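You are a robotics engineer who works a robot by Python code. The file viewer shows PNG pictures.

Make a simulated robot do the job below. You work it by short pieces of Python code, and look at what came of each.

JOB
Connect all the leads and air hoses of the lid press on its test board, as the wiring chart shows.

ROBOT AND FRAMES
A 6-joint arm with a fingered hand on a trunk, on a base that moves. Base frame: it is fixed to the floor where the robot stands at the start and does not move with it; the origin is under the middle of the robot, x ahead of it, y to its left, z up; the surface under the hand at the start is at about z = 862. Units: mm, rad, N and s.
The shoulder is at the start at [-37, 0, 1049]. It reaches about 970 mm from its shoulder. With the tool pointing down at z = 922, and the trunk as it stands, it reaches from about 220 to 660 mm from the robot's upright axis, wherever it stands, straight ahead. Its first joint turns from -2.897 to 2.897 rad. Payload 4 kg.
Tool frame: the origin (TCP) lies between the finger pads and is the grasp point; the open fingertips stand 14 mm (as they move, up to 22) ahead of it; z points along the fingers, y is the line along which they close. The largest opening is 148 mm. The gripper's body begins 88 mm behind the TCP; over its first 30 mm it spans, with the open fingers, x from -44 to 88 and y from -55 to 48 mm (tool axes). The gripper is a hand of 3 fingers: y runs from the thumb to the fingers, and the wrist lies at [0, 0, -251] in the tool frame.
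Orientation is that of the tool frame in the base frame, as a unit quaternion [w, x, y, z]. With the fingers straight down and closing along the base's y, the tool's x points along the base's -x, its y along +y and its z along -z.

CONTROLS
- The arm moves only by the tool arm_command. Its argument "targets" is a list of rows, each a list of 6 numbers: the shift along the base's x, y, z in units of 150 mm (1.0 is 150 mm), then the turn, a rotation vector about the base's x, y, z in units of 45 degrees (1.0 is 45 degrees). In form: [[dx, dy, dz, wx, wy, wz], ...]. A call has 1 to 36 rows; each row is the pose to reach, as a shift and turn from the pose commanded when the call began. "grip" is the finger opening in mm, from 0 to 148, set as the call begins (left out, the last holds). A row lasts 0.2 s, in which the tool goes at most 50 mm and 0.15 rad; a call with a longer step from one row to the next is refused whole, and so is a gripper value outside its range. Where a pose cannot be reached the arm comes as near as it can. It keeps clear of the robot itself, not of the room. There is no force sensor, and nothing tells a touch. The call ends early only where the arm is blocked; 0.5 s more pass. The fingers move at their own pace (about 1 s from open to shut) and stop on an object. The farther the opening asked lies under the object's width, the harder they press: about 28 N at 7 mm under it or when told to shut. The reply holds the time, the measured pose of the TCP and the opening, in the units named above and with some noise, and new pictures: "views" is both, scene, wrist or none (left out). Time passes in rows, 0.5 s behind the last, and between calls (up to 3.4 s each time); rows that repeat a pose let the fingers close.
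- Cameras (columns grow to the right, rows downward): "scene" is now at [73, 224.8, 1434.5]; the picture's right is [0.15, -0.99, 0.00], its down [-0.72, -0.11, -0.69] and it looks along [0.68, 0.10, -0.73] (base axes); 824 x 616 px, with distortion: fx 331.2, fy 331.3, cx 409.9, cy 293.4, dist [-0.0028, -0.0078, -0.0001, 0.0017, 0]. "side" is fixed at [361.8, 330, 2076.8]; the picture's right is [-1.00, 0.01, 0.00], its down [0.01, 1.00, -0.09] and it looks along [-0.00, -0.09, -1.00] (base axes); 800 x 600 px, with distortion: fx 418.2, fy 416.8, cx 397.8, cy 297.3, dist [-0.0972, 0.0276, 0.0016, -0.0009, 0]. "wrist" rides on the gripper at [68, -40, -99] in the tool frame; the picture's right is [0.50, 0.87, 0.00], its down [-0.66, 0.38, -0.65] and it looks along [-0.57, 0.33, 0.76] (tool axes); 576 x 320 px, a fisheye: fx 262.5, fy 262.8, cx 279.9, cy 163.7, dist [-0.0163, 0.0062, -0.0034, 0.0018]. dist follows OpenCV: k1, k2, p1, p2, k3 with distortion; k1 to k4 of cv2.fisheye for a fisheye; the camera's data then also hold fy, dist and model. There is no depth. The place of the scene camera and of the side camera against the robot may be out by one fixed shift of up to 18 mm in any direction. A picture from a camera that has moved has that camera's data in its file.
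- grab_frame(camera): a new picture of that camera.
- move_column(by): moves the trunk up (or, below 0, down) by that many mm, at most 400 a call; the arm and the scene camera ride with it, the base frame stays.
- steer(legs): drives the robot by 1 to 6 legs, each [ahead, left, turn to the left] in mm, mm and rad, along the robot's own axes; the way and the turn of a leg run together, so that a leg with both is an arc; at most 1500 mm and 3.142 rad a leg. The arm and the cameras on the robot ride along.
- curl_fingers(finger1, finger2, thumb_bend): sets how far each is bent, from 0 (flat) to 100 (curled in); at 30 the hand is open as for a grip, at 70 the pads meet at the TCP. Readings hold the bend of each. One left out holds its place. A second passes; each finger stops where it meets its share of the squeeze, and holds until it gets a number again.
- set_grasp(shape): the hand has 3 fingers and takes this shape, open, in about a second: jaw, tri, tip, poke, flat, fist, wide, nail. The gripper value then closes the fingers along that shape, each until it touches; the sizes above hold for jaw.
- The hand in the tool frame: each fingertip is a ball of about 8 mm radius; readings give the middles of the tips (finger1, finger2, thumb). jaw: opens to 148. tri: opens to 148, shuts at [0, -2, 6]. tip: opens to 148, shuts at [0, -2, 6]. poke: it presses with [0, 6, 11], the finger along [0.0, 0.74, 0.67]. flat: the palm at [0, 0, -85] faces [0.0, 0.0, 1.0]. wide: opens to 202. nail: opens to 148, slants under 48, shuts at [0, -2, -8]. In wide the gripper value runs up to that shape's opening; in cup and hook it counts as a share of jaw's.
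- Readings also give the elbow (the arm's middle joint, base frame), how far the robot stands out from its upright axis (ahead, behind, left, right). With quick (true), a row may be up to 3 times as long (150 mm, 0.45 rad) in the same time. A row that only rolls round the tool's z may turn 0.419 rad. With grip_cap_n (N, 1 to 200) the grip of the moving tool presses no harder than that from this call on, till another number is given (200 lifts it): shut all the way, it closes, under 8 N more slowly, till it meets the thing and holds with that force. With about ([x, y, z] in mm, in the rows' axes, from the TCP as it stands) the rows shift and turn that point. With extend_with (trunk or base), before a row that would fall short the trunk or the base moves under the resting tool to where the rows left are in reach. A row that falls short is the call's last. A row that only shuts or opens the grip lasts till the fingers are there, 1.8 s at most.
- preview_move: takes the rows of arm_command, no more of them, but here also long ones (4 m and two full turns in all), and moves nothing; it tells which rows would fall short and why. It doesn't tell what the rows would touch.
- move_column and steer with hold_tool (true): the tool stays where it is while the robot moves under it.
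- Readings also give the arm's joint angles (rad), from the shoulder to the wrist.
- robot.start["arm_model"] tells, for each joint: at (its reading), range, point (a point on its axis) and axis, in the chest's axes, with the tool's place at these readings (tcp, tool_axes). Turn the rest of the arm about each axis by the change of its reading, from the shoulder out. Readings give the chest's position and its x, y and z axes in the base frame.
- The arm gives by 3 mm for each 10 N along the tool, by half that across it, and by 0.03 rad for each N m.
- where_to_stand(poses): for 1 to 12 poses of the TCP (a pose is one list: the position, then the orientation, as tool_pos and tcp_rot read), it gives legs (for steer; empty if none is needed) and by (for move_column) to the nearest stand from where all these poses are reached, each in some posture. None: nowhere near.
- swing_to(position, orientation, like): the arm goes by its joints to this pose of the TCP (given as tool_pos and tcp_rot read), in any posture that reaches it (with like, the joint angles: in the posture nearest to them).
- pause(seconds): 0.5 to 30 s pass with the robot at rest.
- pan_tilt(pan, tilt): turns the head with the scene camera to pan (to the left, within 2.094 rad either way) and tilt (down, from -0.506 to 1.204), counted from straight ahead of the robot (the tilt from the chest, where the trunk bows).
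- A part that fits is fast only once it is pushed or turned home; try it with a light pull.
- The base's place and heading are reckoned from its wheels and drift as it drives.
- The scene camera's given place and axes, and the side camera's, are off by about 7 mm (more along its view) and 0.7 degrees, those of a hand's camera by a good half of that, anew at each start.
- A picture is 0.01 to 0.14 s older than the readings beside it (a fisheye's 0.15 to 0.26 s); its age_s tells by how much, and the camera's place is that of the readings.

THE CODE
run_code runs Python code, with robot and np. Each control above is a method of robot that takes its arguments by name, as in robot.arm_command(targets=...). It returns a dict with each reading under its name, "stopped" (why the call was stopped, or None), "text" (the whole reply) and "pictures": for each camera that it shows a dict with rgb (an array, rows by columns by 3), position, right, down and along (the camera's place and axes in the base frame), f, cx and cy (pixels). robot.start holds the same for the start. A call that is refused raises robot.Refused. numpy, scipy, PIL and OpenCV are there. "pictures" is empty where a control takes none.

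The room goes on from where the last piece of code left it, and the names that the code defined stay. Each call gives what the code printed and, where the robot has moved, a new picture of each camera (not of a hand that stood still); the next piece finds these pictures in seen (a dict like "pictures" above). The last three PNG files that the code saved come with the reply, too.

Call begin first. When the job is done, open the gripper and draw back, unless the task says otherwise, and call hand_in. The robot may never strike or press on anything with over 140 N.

Request:
begin()

```text
The code runs in /workdir/runs/start0.
clock: 0.0
tool_pos: [344.4, 29.2, 1145.9]
tcp_rot: [0.0, 0.0, 1.0, 0.0]
grip_width: 147.9
shape: jaw
bend: [30.0, 30.0, 30.0]
fingertips: [[71.0, 40.8, 6.4], [-71.1, 40.6, 6.4], [0.0, -81.8, 5.8]]
joint angles: [-0.087, -0.185, 0.0, 1.759, -0.016, 1.388, -1.482]
elbow: [-3.4, -1.8, 1422.9]
trunk travel left (down, up): [-200.0, 117.0]
robot x, y, heading: [-1.7, -0.2, -0.0]
stands out: [427.0, 309.0, 333.0, 260.0]
chest position: [-67.1, 0.0, 1054.1]
chest axes: [[0.9839, 0.0, -0.1789], [0.0, 1.0, 0.0], [0.1789, 0.0, 0.9839]]
head pan, tilt: [0.152, 0.813]
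at 0 s; pictures: scene, wrist, side
```

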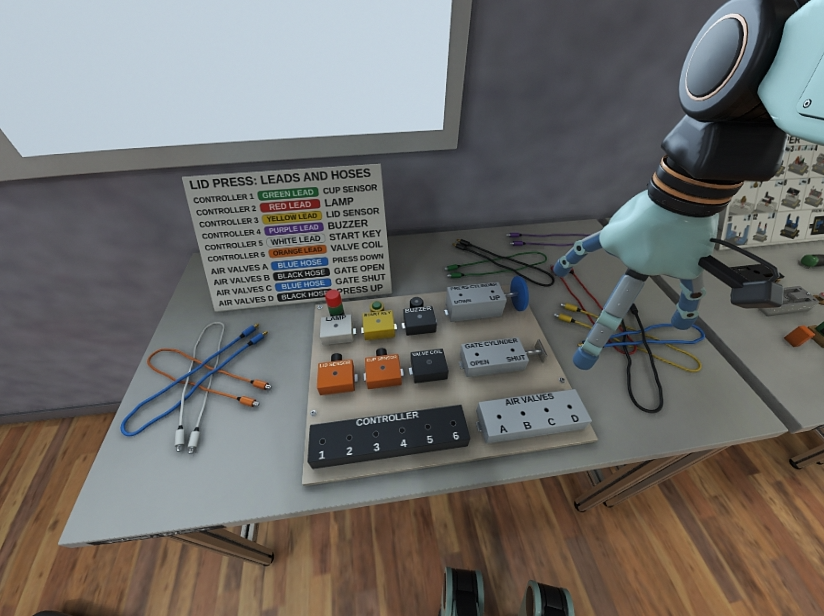

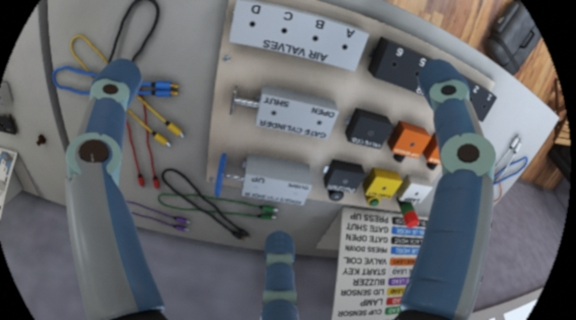

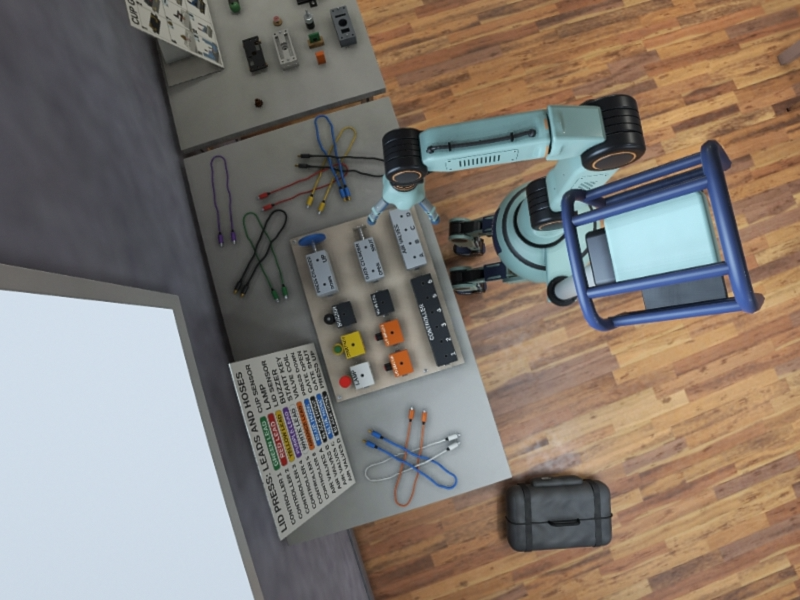

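```python
import numpy as np, cv2, json
from PIL import Image
print(robot.start.keys())
for k,v in robot.start.items():
    if k not in ('pictures','text'): print(k, v)
for k,p in robot.start['pictures'].items():
    print(k,{a:(b if a!='rgb' else b.shape) for a,b in p.items()})
def crop(p,x0,y0,x1,y1,s,name):
    im=p['rgb'] if isinstance(p,dict) else p
    c=cv2.resize(np.ascontiguousarray(im[y0:y1,x0:x1]),None,fx=s,fy=s,interpolation=cv2.INTER_CUBIC)
    Image.fromarray(c).save(name)
P=robot.start['pictures']
crop(P['scene'],170,150,420,320,5,'a.png')
crop(P['scene'],290,220,720,490,3,'b.png')
crop(P['side'],180,90,520,540,3,'c.png')
```

```text
dict_keys(['stopped', 'text', 'clock', 'tool_pos', 'tcp_rot', 'grip_width', 'shape', 'bend', 'fingertips', 'joint angles', 'elbow', 'trunk travel left (down, up)', 'robot x, y, heading', 'stands out', 'chest position', 'chest axes', 'head pan, tilt', 'pictures', 'arm_model'])
stopped None
clock 0.0
tool_pos [344.4, 29.2, 1145.9]
tcp_rot [0.0, 0.0, 1.0, 0.0]
grip_width 147.9
shape jaw
bend [30.0, 30.0, 30.0]
fingertips [[71.0, 40.8, 6.4], [-71.1, 40.6, 6.4], [0.0, -81.8, 5.8]]
joint angles [-0.087, -0.185, 0.0, 1.759, -0.016, 1.388, -1.482]
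elbow [-3.4, -1.8, 1422.9]
trunk travel left (down, up) [-200.0, 117.0]
robot x, y, heading [-1.7, -0.2, -0.0]
stands out [427.0, 309.0, 333.0, 260.0]
chest position [-67.1, 0.0, 1054.1]
chest axes [[0.9839, 0.0, -0.1789], [0.0, 1.0, 0.0], [0.1789, 0.0, 0.9839]]
head pan, tilt [0.152, 0.813]
arm_model {'at': [-0.08744, -0.18466, 0.0, 1.76016, -0.01588, 1.38684, -1.48178], 'range': [[-2.86234, 2.86234], [-1.46608, 2.05949], [0.0, 0.0], [0.03491, 2.56563], [-2.86234, 2.86234], [-2.00713, 2.00713], [-3.00197, 3.00197]], 'point': [[30.0, 0.0, -167.5], [30.0, 0.0, 0.0], [9.5, -1.8, 110.4], [-1.3, -2.7, 375.0], [109.1, 6.9, 412.5], [343.2, 27.5, 411.4], [355.7, 27.5, 342.6]], 'axis': [[0.0, 0.0, -1.0], [-0.0874, 0.9962, 0.0], [0.0, 0.0, 0.0], [-0.0874, 0.9962, 0.0], [0.9962, 0.0874, -0.0047], [-0.0874, 0.996, -0.0159], [0.179, 0.0, -0.9838]], 'slides': [False, False, False, False, False, False, False], 'tcp': [388.1, 27.5, 164.8], 'tool_axes': [[-0.9838, 0.0001, -0.179], [0.0001, 1.0, 0.0], [0.179, 0.0, -0.9838]]}
scene {'position': array([  73. ,  224.8, 1434.5]), 'right': array([ 0.151 , -0.9885,  0.    ]), 'down': array([-0.7188, -0.1098, -0.6865]), 'along': array([ 0.6787,  0.1036, -0.7271]), 'f': 331.2, 'cx': 409.9, 'cy': 293.4, 'fy': 331.3, 'dist': array([-0.0028, -0.0078, -0.0001,  0.0017,  0.    ]), 'model': 'radial', 'age_s': 0.052, 'rgb': (616, 824, 3)}
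wrist {'position': array([ 275.5,  -12.1, 1245.4]), 'right': array([-4.990e-01,  8.666e-01, -8.000e-04]), 'down': array([0.6553, 0.378 , 0.6539]), 'along': array([ 0.5669,  0.3259, -0.7566]), 'f': 262.5, 'cx': 279.9, 'cy': 163.7, 'fy': 262.8, 'dist': array([-0.0163,  0.0062, -0.0034,  0.0018]), 'model': 'fisheye', 'age_s': 0.182, 'rgb': (320, 576, 3)}
side {'position': array([ 361.8,  330. , 2076.8]), 'right': array([-0.9999,  0.0139,  0.    ]), 'down': array([ 0.0138,  0.9956, -0.0927]), 'along': array([-0.0013, -0.0927, -0.9957]), 'f': 418.2, 'cx': 397.8, 'cy': 297.3, 'fy': 416.8, 'dist': array([-0.0972,  0.0276,  0.0016, -0.0009,  0.    ]), 'model': 'radial', 'age_s': 0.048, 'rgb': (600, 800, 3)}
at 0 s; pictures: a.png, b.png, c.png
```

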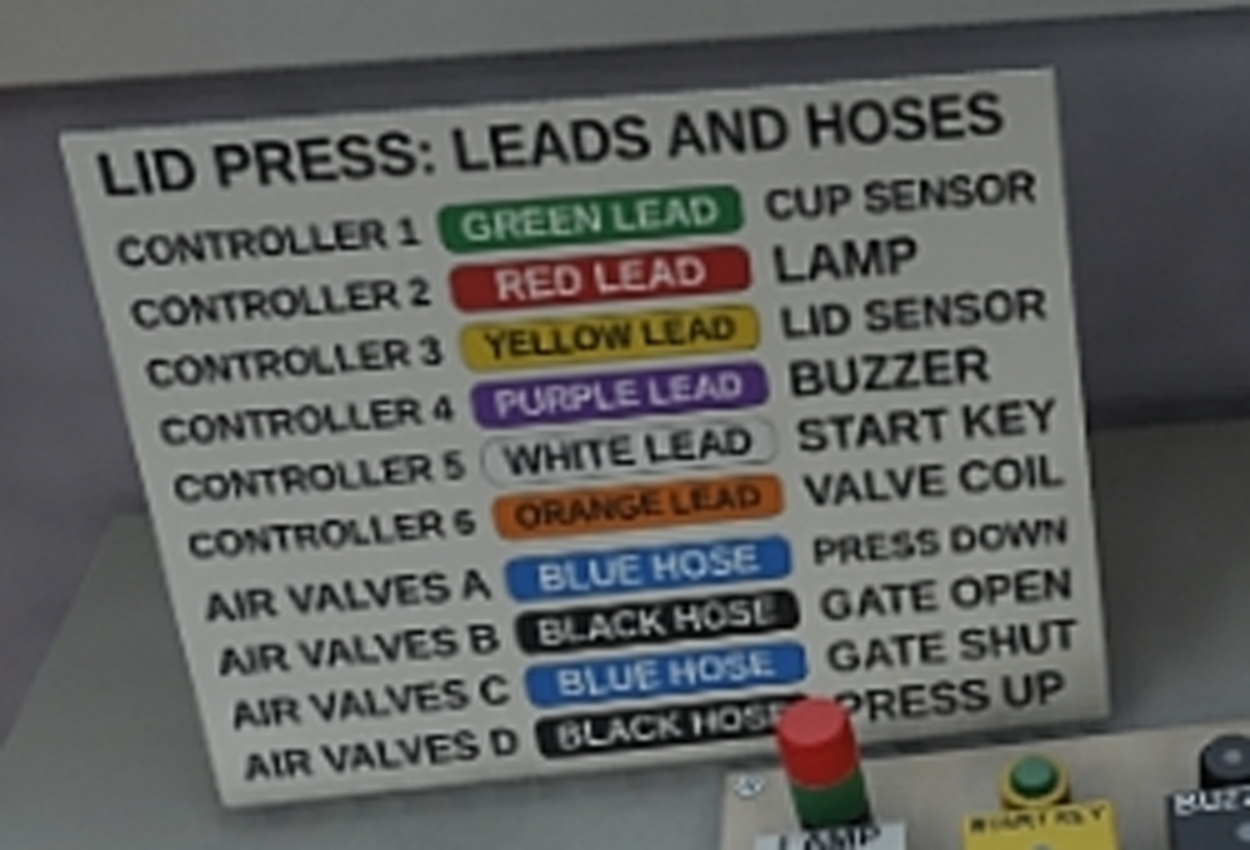

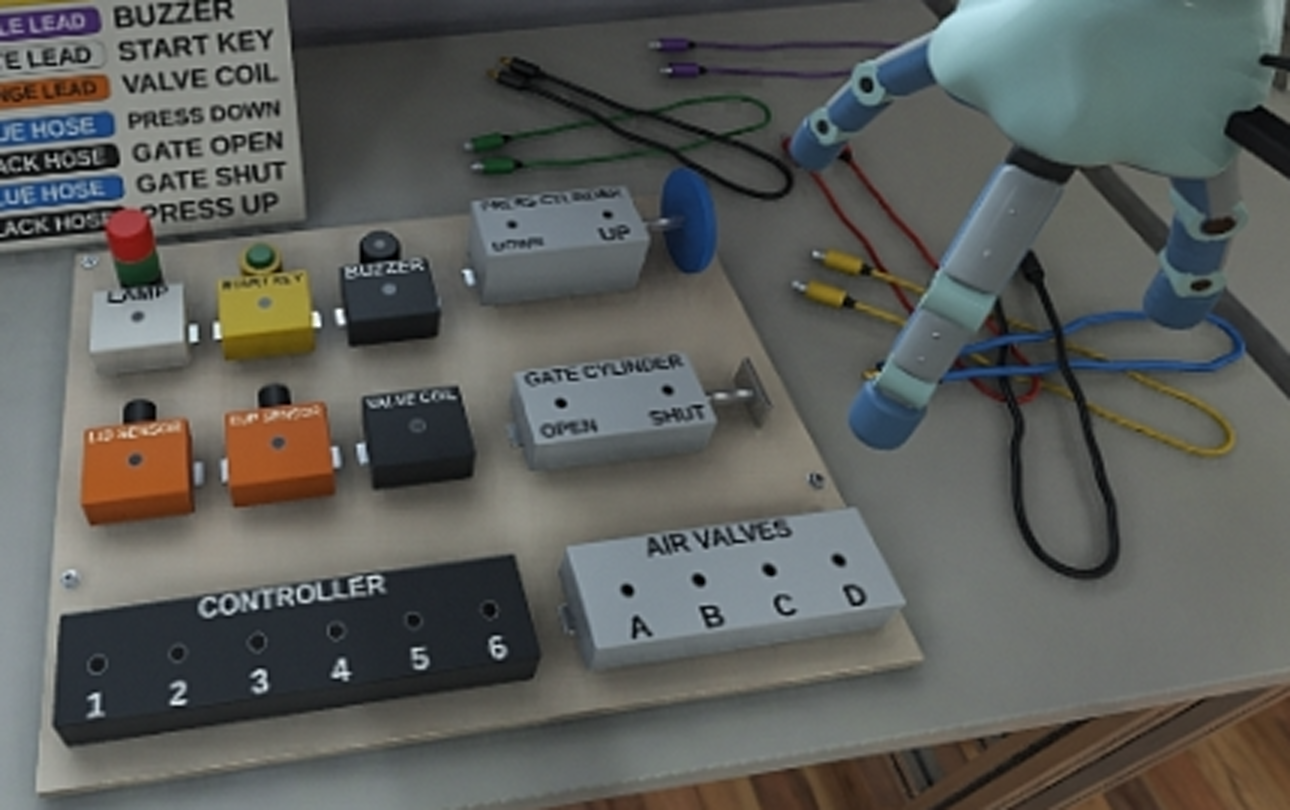

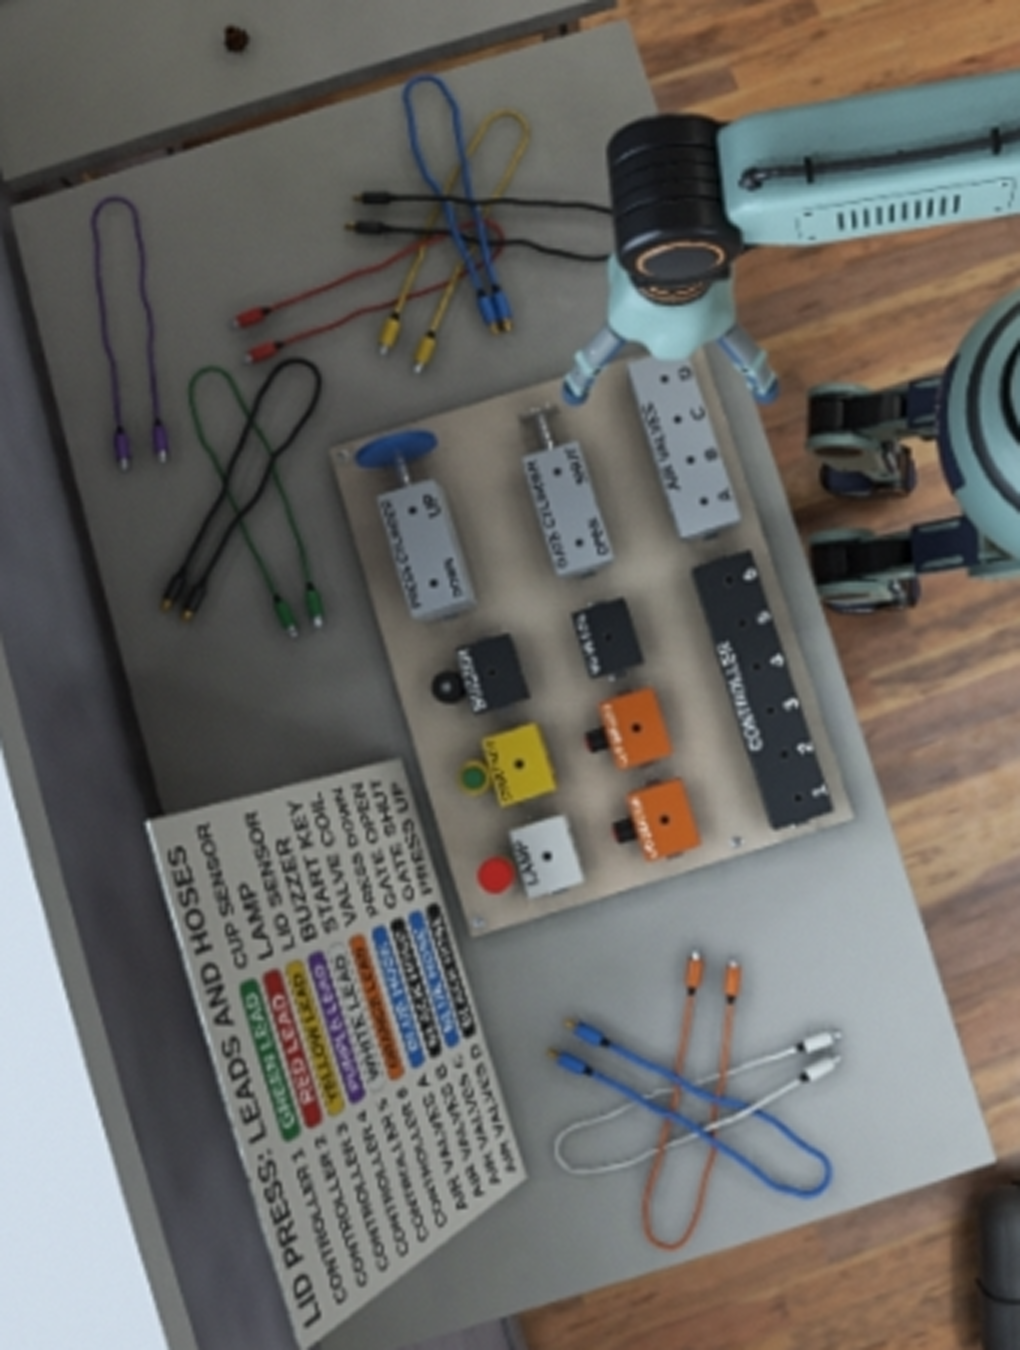

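```python
import datetime
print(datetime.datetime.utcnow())
for sh in ['nail','tip']:
    r=robot.set_grasp(shape=sh)
    print(sh,r['fingertips'],r['bend'])
    for g in [48,30,20,12,0]:
        r=robot.arm_command(targets=[[0]*6]*3,grip=g,views='wrist')
        print(sh,g,r['grip_width'],r['fingertips'],r['bend'],r['clock'])
        if g==20: crop(r['pictures']['wrist'],0,0,576,320,2,sh+'.png')
r=robot.set_grasp(shape='jaw')
for g in [48,30,20,12]:
    r=robot.arm_command(targets=[[0]*6]*3,grip=g,views='wrist')
    print('jaw',g,r['grip_width'],r['fingertips'],r['bend'],r['clock'])
print(r['text'])
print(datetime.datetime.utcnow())
```

```text
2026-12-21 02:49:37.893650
nail [[71.0, 40.8, 6.4], [-71.1, 40.6, 6.4], [0.0, -81.8, 5.8]] [30.0, 30.0, 30.0]
nail 48 47.9 [[26.5, 15.9, -8.0], [-27.1, 15.6, -8.0], [-0.1, -32.0, -7.1]] [61.0, 61.0, 49.0] 3.5
nail 30 28.8 [[19.1, 10.7, -7.6], [-19.6, 10.7, -7.7], [-0.2, -22.7, -8.8]] [67.0, 67.0, 55.0] 5.3
nail 20 19.6 [[14.9, 8.5, -7.8], [-15.6, 9.5, -8.2], [0.4, -18.1, -7.8]] [70.0, 70.0, 58.0] 6.5
nail 12 11.4 [[11.9, 7.3, -8.8], [-10.8, 7.0, -7.9], [0.4, -13.9, -8.3]] [72.0, 72.0, 60.0] 7.8
nail 0 0.0 [[4.8, 3.9, -7.5], [-5.1, 4.0, -7.5], [0.4, -4.4, -8.3]] [75.0, 75.0, 83.0] 9.2
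tip [[68.0, 39.3, 6.7], [-67.3, 39.9, 6.8], [-0.9, -79.2, 5.8]] [31.0, 31.0, 32.0]
tip 48 46.7 [[28.0, 16.5, 5.9], [-27.4, 16.2, 6.2], [-0.3, -32.0, 6.0]] [57.0, 57.0, 57.0] 12.7
tip 30 30.1 [[20.1, 10.4, 6.1], [-19.9, 11.4, 5.6], [0.3, -23.0, 6.7]] [62.0, 62.0, 62.0] 14.2
tip 20 19.2 [[14.8, 8.6, 6.2], [-14.4, 8.0, 4.5], [-0.3, -16.9, 5.7]] [65.0, 66.0, 65.0] 15.3
tip 12 12.5 [[11.0, 5.2, 5.1], [-11.5, 5.6, 4.9], [-0.4, -13.0, 4.7]] [68.0, 68.0, 67.0] 16.6
tip 0 0.2 [[4.9, 3.9, 5.8], [-5.2, 4.9, 5.1], [0.3, -4.5, 6.4]] [71.0, 71.0, 70.0] 17.8
jaw 48 47.4 [[27.8, 16.1, 6.4], [-27.2, 15.8, 6.0], [0.6, -32.3, 6.2]] [57.0, 57.0, 57.0] 21.1
jaw 30 29.9 [[20.9, 11.6, 5.1], [-19.8, 10.9, 5.7], [0.7, -23.2, 5.2]] [62.0, 62.0, 62.0] 22.5
jaw 20 18.9 [[16.2, 8.2, 6.2], [-14.3, 9.1, 5.6], [-0.2, -18.0, 5.9]] [64.0, 65.0, 65.0] 23.5
jaw 12 13.3 [[12.2, 7.1, 4.4], [-11.5, 6.6, 5.6], [-0.5, -14.2, 5.4]] [67.0, 68.0, 67.0] 24.7
clock: 24.7
tool_pos: [344.4, 29.2, 1145.9]
tcp_rot: [0.0, 0.0, 1.0, 0.0]
grip_width: 13.3
shape: jaw
bend: [67.0, 68.0, 67.0]
fingertips: [[12.2, 7.1, 4.4], [-11.5, 6.6, 5.6], [-0.5, -14.2, 5.4]]
joint angles: [-0.087, -0.185, 0.0, 1.759, -0.016, 1.388, -1.482]
elbow: [-3.4, -1.8, 1422.9]
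joints allow a turn about the tool's z of: [4.363, -1.396]
trunk travel left (down, up): [-200.0, 117.0]
robot x, y, heading: [-1.7, -0.2, -0.0]
stands out: [399.0, 309.0, 333.0, 260.0]
chest position: [-67.1, 0.0, 1054.1]
chest axes: [[0.9839, 0.0, -0.1789], [0.0, 1.0, 0.0], [0.1789, 0.0, 0.9839]]
head pan, tilt: [0.152, 0.813]
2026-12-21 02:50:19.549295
at 25 s; pictures: scene, wrist, side, nail.png, tip.png
```

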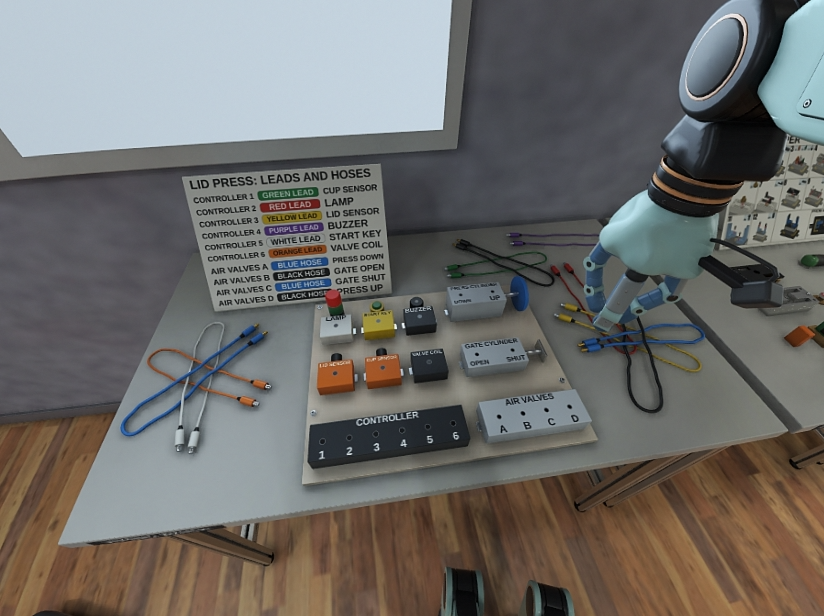

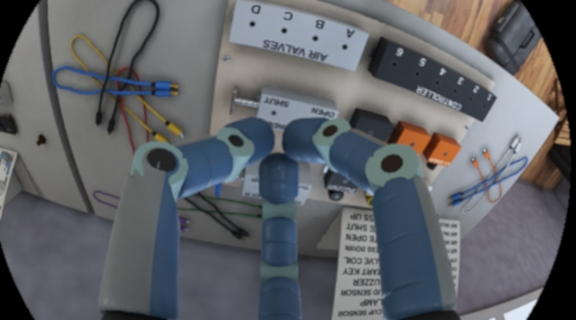

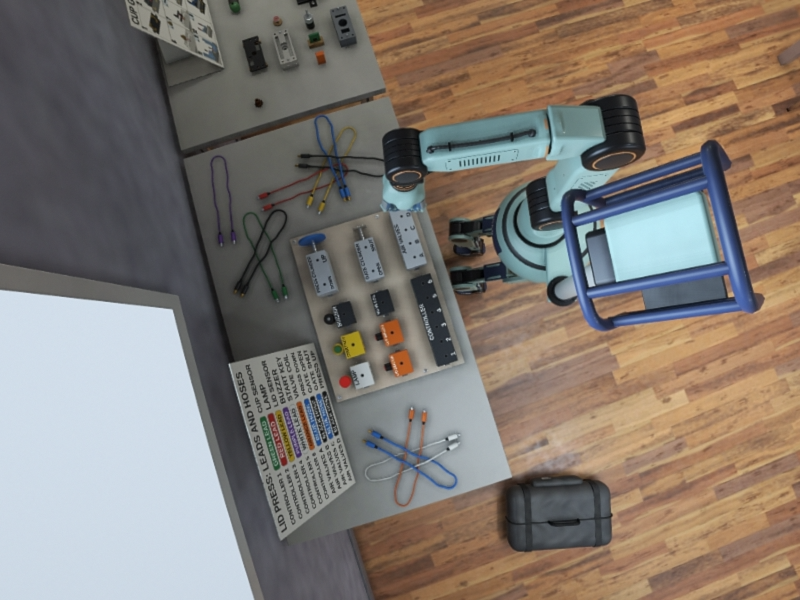

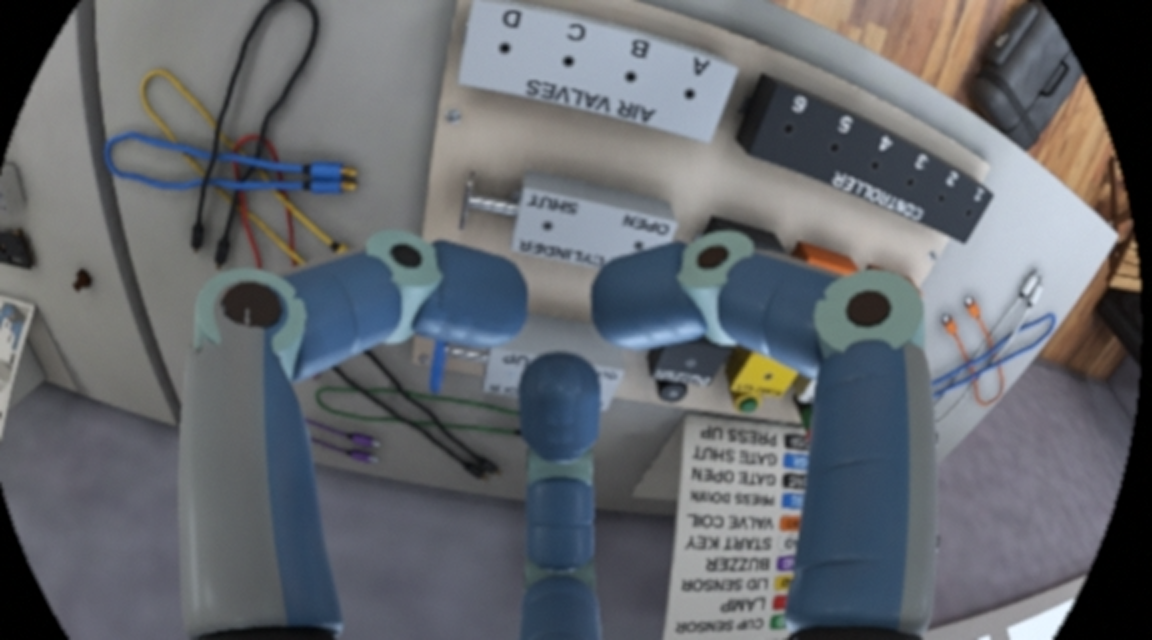

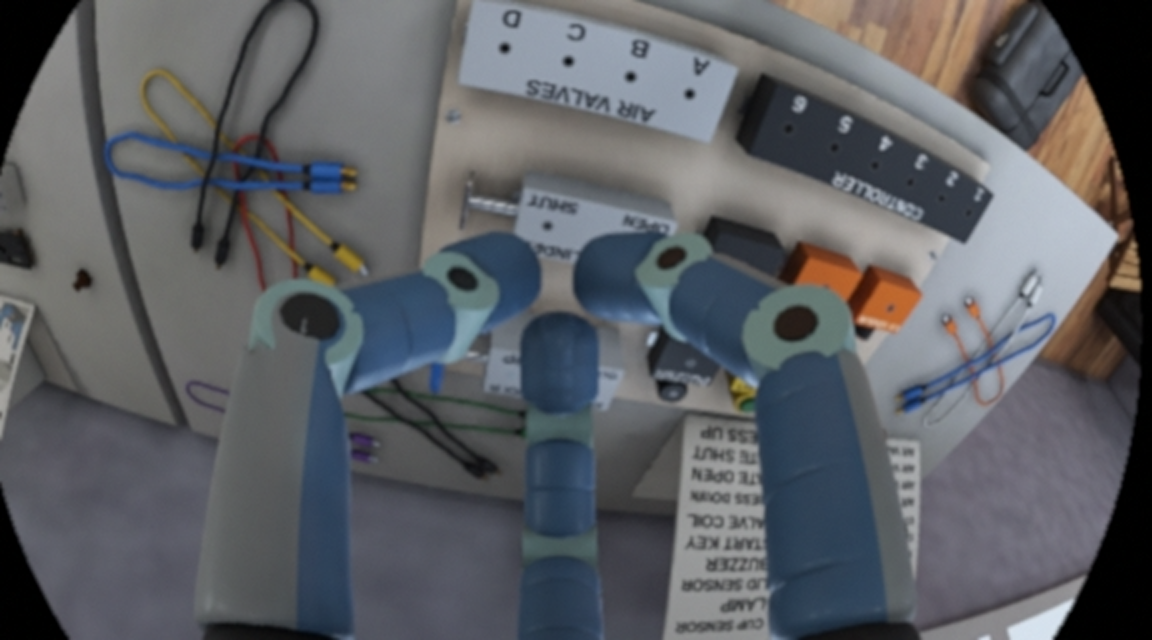

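```python
r=robot.arm_command(targets=[[0]*6]*3,grip=148)
for b in [0,10,20,30,40,50,55,60,65,70,75,80,90,100]:
    r=robot.curl_fingers(finger2=b)
    print(b,r['fingertips'],r['bend'],r['shape'],r['grip_width'],r['clock'])
    if b in (0,100):
        f=robot.grab_frame(camera='scene')
        crop(f['pictures']['scene'],500,100,824,420,3,'f%d.png'%b)
print(r['text'])
```

```text
0 [[71.8, 40.9, 5.9], [-96.6, 56.2, -14.0], [0.2, -82.3, 5.8]] [30.0, 2.0, 18.0] fingers 127.7 27.4
10 [[71.8, 40.9, 5.9], [-91.1, 51.7, -7.6], [0.2, -82.3, 5.8]] [30.0, 10.0, 16.0] fingers 127.2 28.3
20 [[71.8, 40.9, 5.9], [-80.4, 48.0, 0.3], [0.2, -82.3, 5.8]] [30.0, 20.0, 23.0] fingers 127.2 29.2
30 [[71.8, 40.9, 5.9], [-71.6, 40.8, 5.7], [0.2, -82.3, 5.8]] [30.0, 29.0, 24.0] fingers 127.2 30.1
40 [[71.8, 40.9, 5.9], [-54.8, 31.8, 6.5], [0.2, -82.3, 5.8]] [30.0, 40.0, 30.0] fingers 127.2 31.4
50 [[71.8, 40.9, 5.9], [-39.2, 23.4, 6.4], [0.2, -82.3, 5.8]] [30.0, 50.0, 31.0] fingers 127.2 32.2
55 [[71.8, 40.9, 5.9], [-31.2, 17.8, 6.3], [0.2, -82.3, 5.8]] [30.0, 55.0, 31.0] fingers 127.2 33.1
60 [[71.8, 40.9, 5.9], [-22.7, 12.9, 6.7], [0.2, -82.3, 5.8]] [30.0, 60.0, 32.0] fingers 127.2 34.0
65 [[71.8, 40.9, 5.9], [-14.6, 7.8, 6.5], [0.2, -82.3, 5.8]] [30.0, 65.0, 32.0] fingers 127.7 34.9
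70 [[71.8, 40.9, 5.9], [-7.4, 3.9, 5.8], [0.2, -82.3, 5.8]] [30.0, 70.0, 32.0] fingers 127.8 35.8
75 [[71.8, 40.9, 5.9], [1.1, -0.1, -0.9], [0.2, -82.3, 5.8]] [30.0, 75.0, 32.0] fingers 127.8 36.7
80 [[71.8, 40.9, 5.9], [6.9, -4.5, -8.7], [0.2, -82.3, 5.8]] [30.0, 80.0, 32.0] fingers 127.7 37.6
90 [[71.8, 40.9, 5.9], [15.2, -9.4, -26.3], [0.2, -82.3, 5.8]] [30.0, 90.0, 32.0] fingers 127.7 38.5
100 [[71.8, 40.9, 5.9], [18.4, -10.1, -46.9], [0.2, -82.3, 5.8]] [30.0, 100.0, 31.0] fingers 127.6 39.6
clock: 39.6
tool_pos: [344.4, 29.2, 1145.9]
tcp_rot: [0.0, 0.0, 1.0, 0.0]
grip_width: 127.6
shape: fingers
bend: [30.0, 100.0, 31.0]
fingertips: [[71.8, 40.9, 5.9], [18.4, -10.1, -46.9], [0.2, -82.3, 5.8]]
joint angles: [-0.087, -0.185, 0.0, 1.759, -0.016, 1.388, -1.482]
elbow: [-3.4, -1.8, 1422.9]
trunk travel left (down, up): [-200.0, 117.0]
robot x, y, heading: [-1.7, -0.2, -0.0]
stands out: [396.0, 309.0, 333.0, 260.0]
chest position: [-67.1, 0.0, 1054.1]
chest axes: [[0.9839, 0.0, -0.1789], [0.0, 1.0, 0.0], [0.1789, 0.0, 0.9839]]
head pan, tilt: [0.152, 0.813]
at 40 s; pictures: scene, wrist, side, f0.png, f100.png
```

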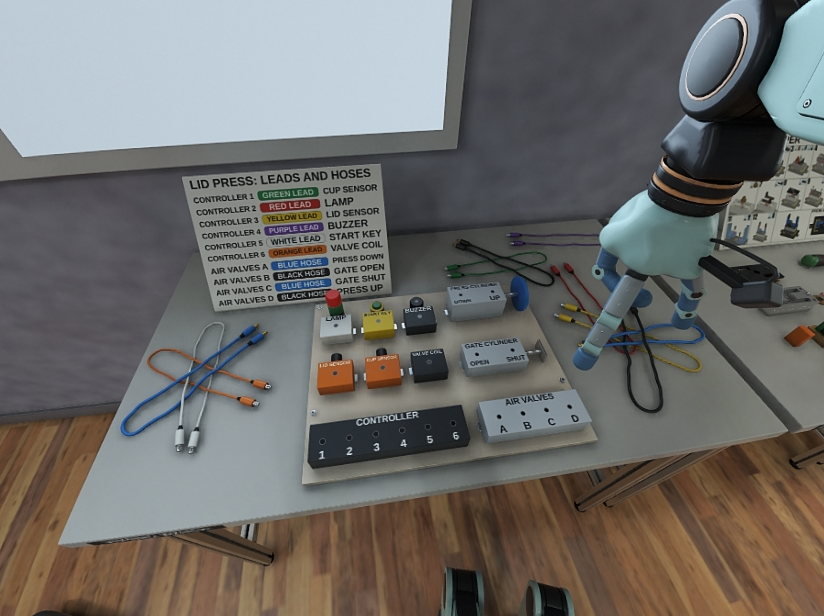

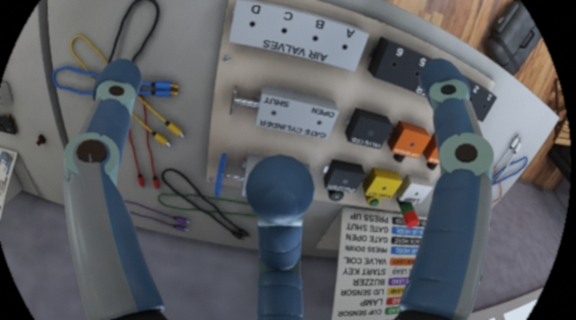

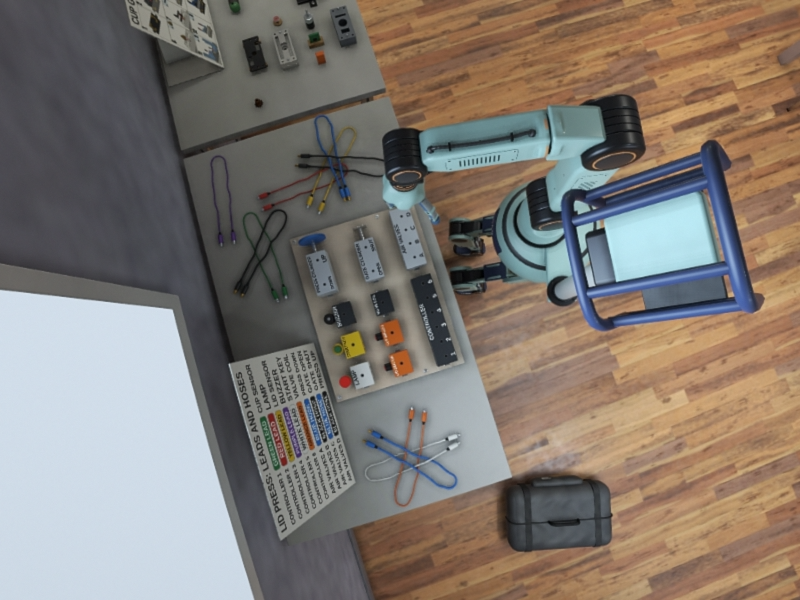

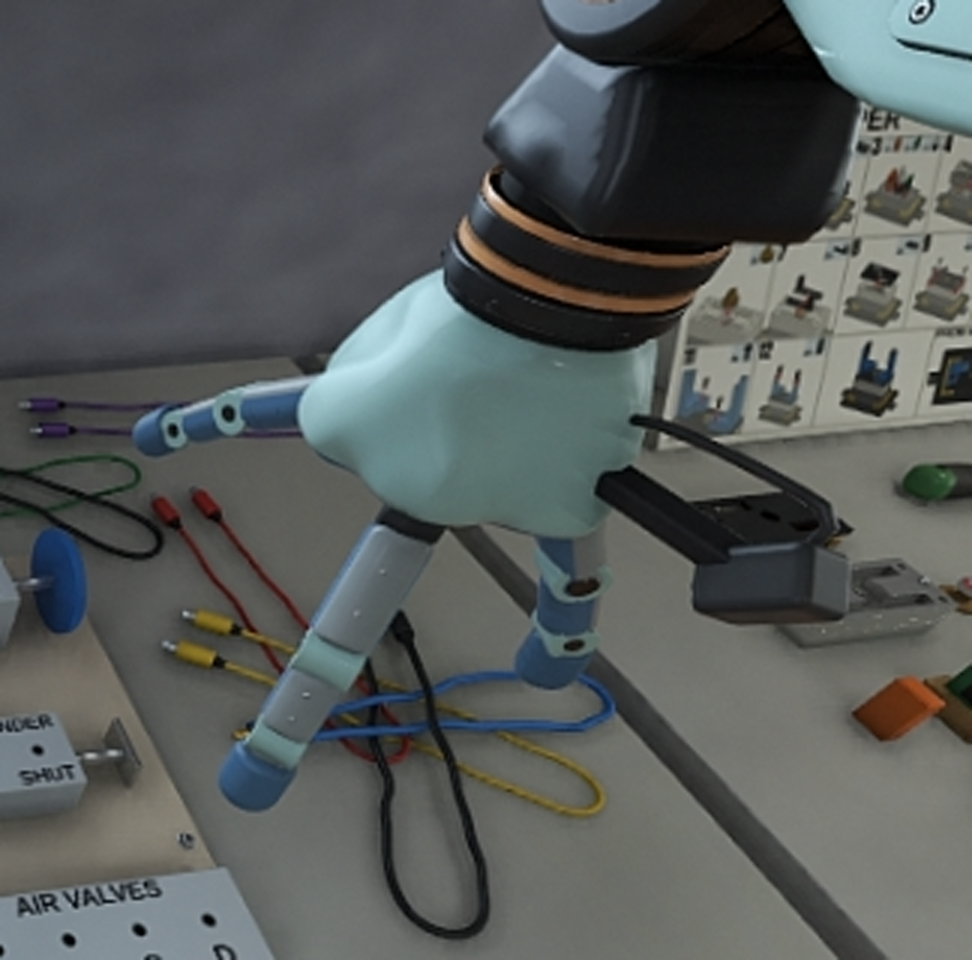

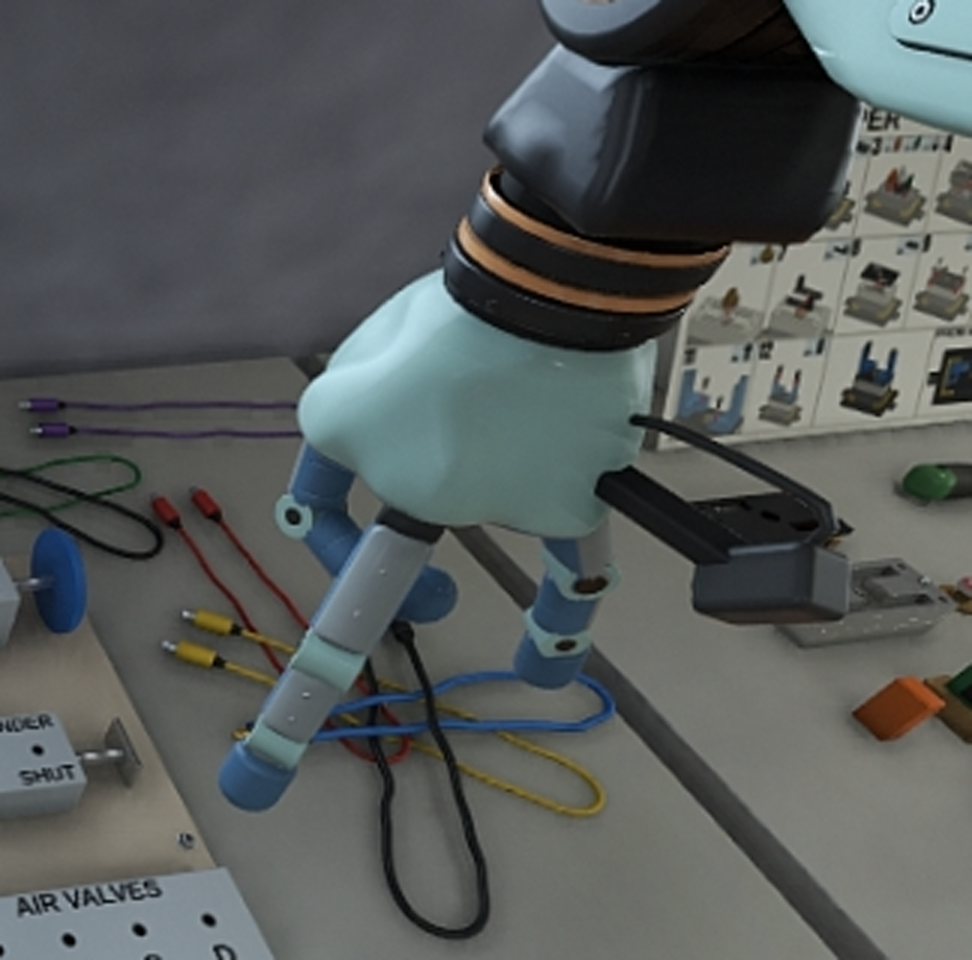

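```python
lib = r'''
import numpy as np, cv2, time, pickle
from PIL import Image
from scipy.spatial.transform import Rotation as Rot
from scipy.optimize import least_squares
np.set_printoptions(precision=2,suppress=True,linewidth=160)
A=lambda *a: np.array(a if len(a)>1 else a[0],float)
def unit(v): v=np.array(v,float); return v/np.linalg.norm(v)
def q2R(q): return Rot.from_quat([q[1],q[2],q[3],q[0]]).as_matrix()
def R2q(R): x,y,z,w=Rot.from_matrix(R).as_quat(); return [float(w),float(x),float(y),float(z)]
def rv2R(v): return Rot.from_rotvec(np.array(v,float)).as_matrix()
def R2rv(R): return Rot.from_matrix(R).as_rotvec()
def Rz(d): return rv2R([0,0,np.radians(d)])
def Rx(d): return rv2R([np.radians(d),0,0])
def Ry(d): return rv2R([0,np.radians(d),0])
RDOWN=np.array([[-1,0,0],[0,1,0],[0,0,-1.]])
UP=A(0,0,1)
def upd(r):
    S['r']=r; S['p']=A(r['tool_pos']); S['R']=q2R(r['tcp_rot'])
    if r.get('stopped'): print('STOPPED:',r['stopped'])
    return r
def sync(): S['cp']=S['p'].copy(); S['cR']=S['R'].copy()
def rows_for(poses,p0=None,R0=None):
    p0=S['cp'] if p0 is None else p0; R0=S['cR'] if R0 is None else R0
    return [[float(x) for x in np.r_[(p-p0)/150.,R2rv(R@R0.T)/(np.pi/4)]] for p,R in poses]
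def interp(p0,R0,p1,R1,step=40,rstep=0.13):
    rv=R2rv(R1@R0.T)
    n=max(1,int(np.ceil(max(np.linalg.norm(p1-p0)/step,np.linalg.norm(rv)/rstep)-1e-9)))
    return [(p0+(p1-p0)*i/n, rv2R(rv*i/n)@R0) for i in range(1,n+1)]
class Stop(Exception): pass
def run(poses,views=None,soft=False,**kw):
    r=None
    while poses:
        k=1
        while k<min(len(poses),36) and np.linalg.norm(R2rv(poses[k][1]@S['cR'].T))<2.6: k+=1
        ch,poses=poses[:k],poses[k:]
        a=dict(kw)
        if views and not poses: a['views']=views
        r=upd(robot.arm_command(targets=rows_for(ch),**a))
        S['cp'],S['cR']=ch[-1][0].copy(),ch[-1][1].copy()
        e=np.linalg.norm(S['p']-S['cp']); er=np.linalg.norm(R2rv(S['R']@S['cR'].T))
        if r.get('stopped') or e>12 or er>0.15:
            print('short: err %.1f mm %.3f rad'%(e,er)); print(r['text'][:900]); sync()
            if not soft: raise Stop()
            return r
    return r
def goto(p=None,R=None,step=40,rstep=0.13,hold=0,**kw):
    p=S['cp'] if p is None else A(p); R=S['cR'] if R is None else R
    ps=interp(S['cp'],S['cR'],p,R,step,rstep)
    return run(ps+[ps[-1]]*hold,**kw)
def rel(d,**kw): return goto(S['cp']+A(d),**kw)
def preview(p,R):
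    return robot.preview_move(targets=rows_for([(A(p),R)]))
def grab(cam='wrist'):
    r=robot.grab_frame(camera=cam)
    if 'tool_pos' in r: upd(r)
    pic=dict(r['pictures'][cam]); pic['tp']=S['p'].copy(); pic['tR']=S['R'].copy(); pic['cam']=cam
    pic['tips']=S['r'].get('fingertips'); pic['q']=S['r'].get('joint angles'); pic['base']=S['r'].get('robot x, y, heading')
    return pic
def campose(pic):
    if pic.get('cam')=='wrist' and 'HE' in S:
        Rc,tc=S['HE']; return pic['tp']+pic['tR']@tc, pic['tR']@Rc
    C=A(pic['position']); R=np.array([pic['right'],pic['down'],pic['along']],float).T
    if 'fix' in pic: return pic['fix']
    return C,R
def cam2pix(pic,X):
    X=np.atleast_2d(X); d=pic['dist']
    if pic['model']=='fisheye':
        r=np.hypot(X[:,0],X[:,1]); th=np.arctan2(r,X[:,2])
        td=th*(1+d[0]*th**2+d[1]*th**4+d[2]*th**6+d[3]*th**8); s=td/np.maximum(r,1e-9)
        x,y=X[:,0]*s,X[:,1]*s
    else:
        a,b=X[:,0]/X[:,2],X[:,1]/X[:,2]; r2=a*a+b*b; k=1+d[0]*r2+d[1]*r2**2+d[4]*r2**3
        x=a*k+2*d[2]*a*b+d[3]*(r2+2*a*a); y=b*k+d[2]*(r2+2*b*b)+2*d[3]*a*b
    return np.c_[pic['f']*x+pic['cx'],pic['fy']*y+pic['cy']]
def pix2cam(pic,uv):
    uv=np.atleast_2d(np.array(uv,float)); d=pic['dist']
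    x=(uv[:,0]-pic['cx'])/pic['f']; y=(uv[:,1]-pic['cy'])/pic['fy']
    if pic['model']=='fisheye':
        td=np.hypot(x,y); th=td.copy()
        for _ in range(20): th=td/(1+d[0]*th**2+d[1]*th**4+d[2]*th**6+d[3]*th**8)
        s=np.sin(th)/np.maximum(td,1e-9); return np.c_[x*s,y*s,np.cos(th)]
    a,b=x.copy(),y.copy()
    for _ in range(30):
        r2=a*a+b*b; k=1+d[0]*r2+d[1]*r2**2+d[4]*r2**3
        a,b=(x-2*d[2]*a*b-d[3]*(r2+2*a*a))/k,(y-d[2]*(r2+2*b*b)-2*d[3]*a*b)/k
    v=np.c_[a,b,np.ones_like(a)]; return v/np.linalg.norm(v,axis=1,keepdims=True)
def proj(pic,X):
    C,R=campose(pic); return cam2pix(pic,(np.atleast_2d(X)-C)@R)
def ray(pic,uv):
    C,R=campose(pic); return C,pix2cam(pic,uv)@R.T
def onz(pic,uv,z):
    C,d=ray(pic,uv); X=C+d*((z-C[2])/d[:,2])[:,None]; return X[0] if np.ndim(uv)==1 else X
def tri(obs):
    M=np.zeros((3,3)); b=np.zeros(3); L=[]
    for pic,uv in obs:
        C,d=ray(pic,uv); d=d[0]; Pm=np.eye(3)-np.outer(d,d); M+=Pm; b+=Pm@C; L.append((Pm,C))
    X=np.linalg.solve(M,b); return X,A([np.linalg.norm(Pm@(X-C)) for Pm,C in L])
def save(im,name): Image.fromarray(np.ascontiguousarray(im)).save(name)
def zoom(pic,x0,y0,x1,y1,s,marks=(),grid=0,gamma=1):
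    im=pic['rgb'] if isinstance(pic,dict) else pic
    M=np.array([[s,0,-x0*s],[0,s,-y0*s]],float)
    c=cv2.warpAffine(np.ascontiguousarray(im),M,(int((x1-x0)*s),int((y1-y0)*s)),flags=cv2.INTER_CUBIC)
    if gamma!=1: c=(255*(c/255.)**gamma).astype(np.uint8)
    if grid:
        for x in range(int(np.ceil(x0/grid)*grid),int(x1),grid):
            X=int((x-x0)*s); cv2.line(c,(X,0),(X,8),(255,255,0),1); cv2.putText(c,str(x),(X+2,20),0,0.4,(255,255,0),1)
        for y in range(int(np.ceil(y0/grid)*grid),int(y1),grid):
            Y=int((y-y0)*s); cv2.line(c,(0,Y),(8,Y),(255,255,0),1); cv2.putText(c,str(y),(10,Y+4),0,0.4,(255,255,0),1)
    for m in marks:
        cv2.drawMarker(c,(int(round((m[0]-x0)*s)),int(round((m[1]-y0)*s))),(255,0,255),cv2.MARKER_CROSS,9,1)
    return c
def ortho(pic,x0,x1,y0,y1,z,s=2,grid=50,gamma=1):
    # plan view: picture up = +x, picture left = +y
    H,W=int((x1-x0)*s),int((y1-y0)*s)
    v,u=np.mgrid[0:H,0:W]; X=np.c_[x1-v.ravel()/s,y1-u.ravel()/s,np.full(H*W,z)]
    uv=proj(pic,X).reshape(H,W,2).astype(np.float32)
    c=cv2.remap(np.ascontiguousarray(pic['rgb']),uv[...,0],uv[...,1],cv2.INTER_CUBIC)
    if gamma!=1: c=(255*(c/255.)**gamma).astype(np.uint8)
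    if grid:
        for x in range(int(np.ceil(x0/grid)*grid),int(x1)+1,grid):
            Y=int((x1-x)*s); cv2.putText(c,'x%d'%x,(2,Y+4),0,0.4,(255,255,0),1)
            for y in range(int(np.ceil(y0/grid)*grid),int(y1)+1,grid):
                cv2.drawMarker(c,(int((y1-y)*s),Y),(255,255,0),cv2.MARKER_CROSS,5,1)
        for y in range(int(np.ceil(y0/grid)*grid),int(y1)+1,grid):
            cv2.putText(c,'y%d'%y,(int((y1-y)*s)-14,12),0,0.4,(255,255,0),1)
    return c
def st():
    r=S['r']; print('p',S['p'],'err',S['p']-S['cp'],'rerr',np.degrees(R2rv(S['R']@S['cR'].T)),'q',r.get('joint angles'),'tips',r.get('fingertips'),'t',r.get('clock'))
'''
open('lib.py','w').write(lib)
S={}
exec(lib)
upd(robot.set_grasp(shape='wide')); sync()
w0=grab('wrist'); print({k:v for k,v in w0.items() if k!='rgb'})
Rc=w0['tR'].T@np.array([w0['right'],w0['down'],w0['along']]).T; tc=w0['tR'].T@(w0['position']-w0['tp'])
print(Rc,tc)
sc0=grab('scene'); sd0=grab('side')
save(ortho(sd0,150,950,-400,900,862,1.1,100),'a.png')
save(ortho(sc0,150,950,-400,900,862,1.1,100),'b.png')
```

```text
{'position': array([ 275.6,  -12.1, 1245.4]), 'right': array([-0.5 ,  0.87, -0.  ]), 'down': array([0.66, 0.38, 0.65]), 'along': array([ 0.57,  0.33, -0.76]), 'f': 262.5, 'cx': 279.9, 'cy': 163.7, 'fy': 262.8, 'dist': array([-0.02,  0.01, -0.  ,  0.  ]), 'model': 'fisheye', 'age_s': 0.195, 'tp': array([ 344.4,   29.2, 1145.9]), 'tR': array([[-1.,  0.,  0.],
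       [ 0.,  1.,  0.],
       [ 0.,  0., -1.]]), 'cam': 'wrist', 'tips': [[96.1, 55.6, -11.0], [-89.6, 52.0, -7.9], [0.6, -109.8, -12.6]], 'q': [-0.087, -0.185, 0.0, 1.759, -0.016, 1.388, -1.482], 'base': [-1.7, -0.2, -0.0]}
[[ 0.5  -0.66 -0.57]
 [ 0.87  0.38  0.33]
 [ 0.   -0.65  0.76]] [ 68.8 -41.3 -99.5]
at 40 s; pictures: scene, wrist, side, a.png, b.png
```

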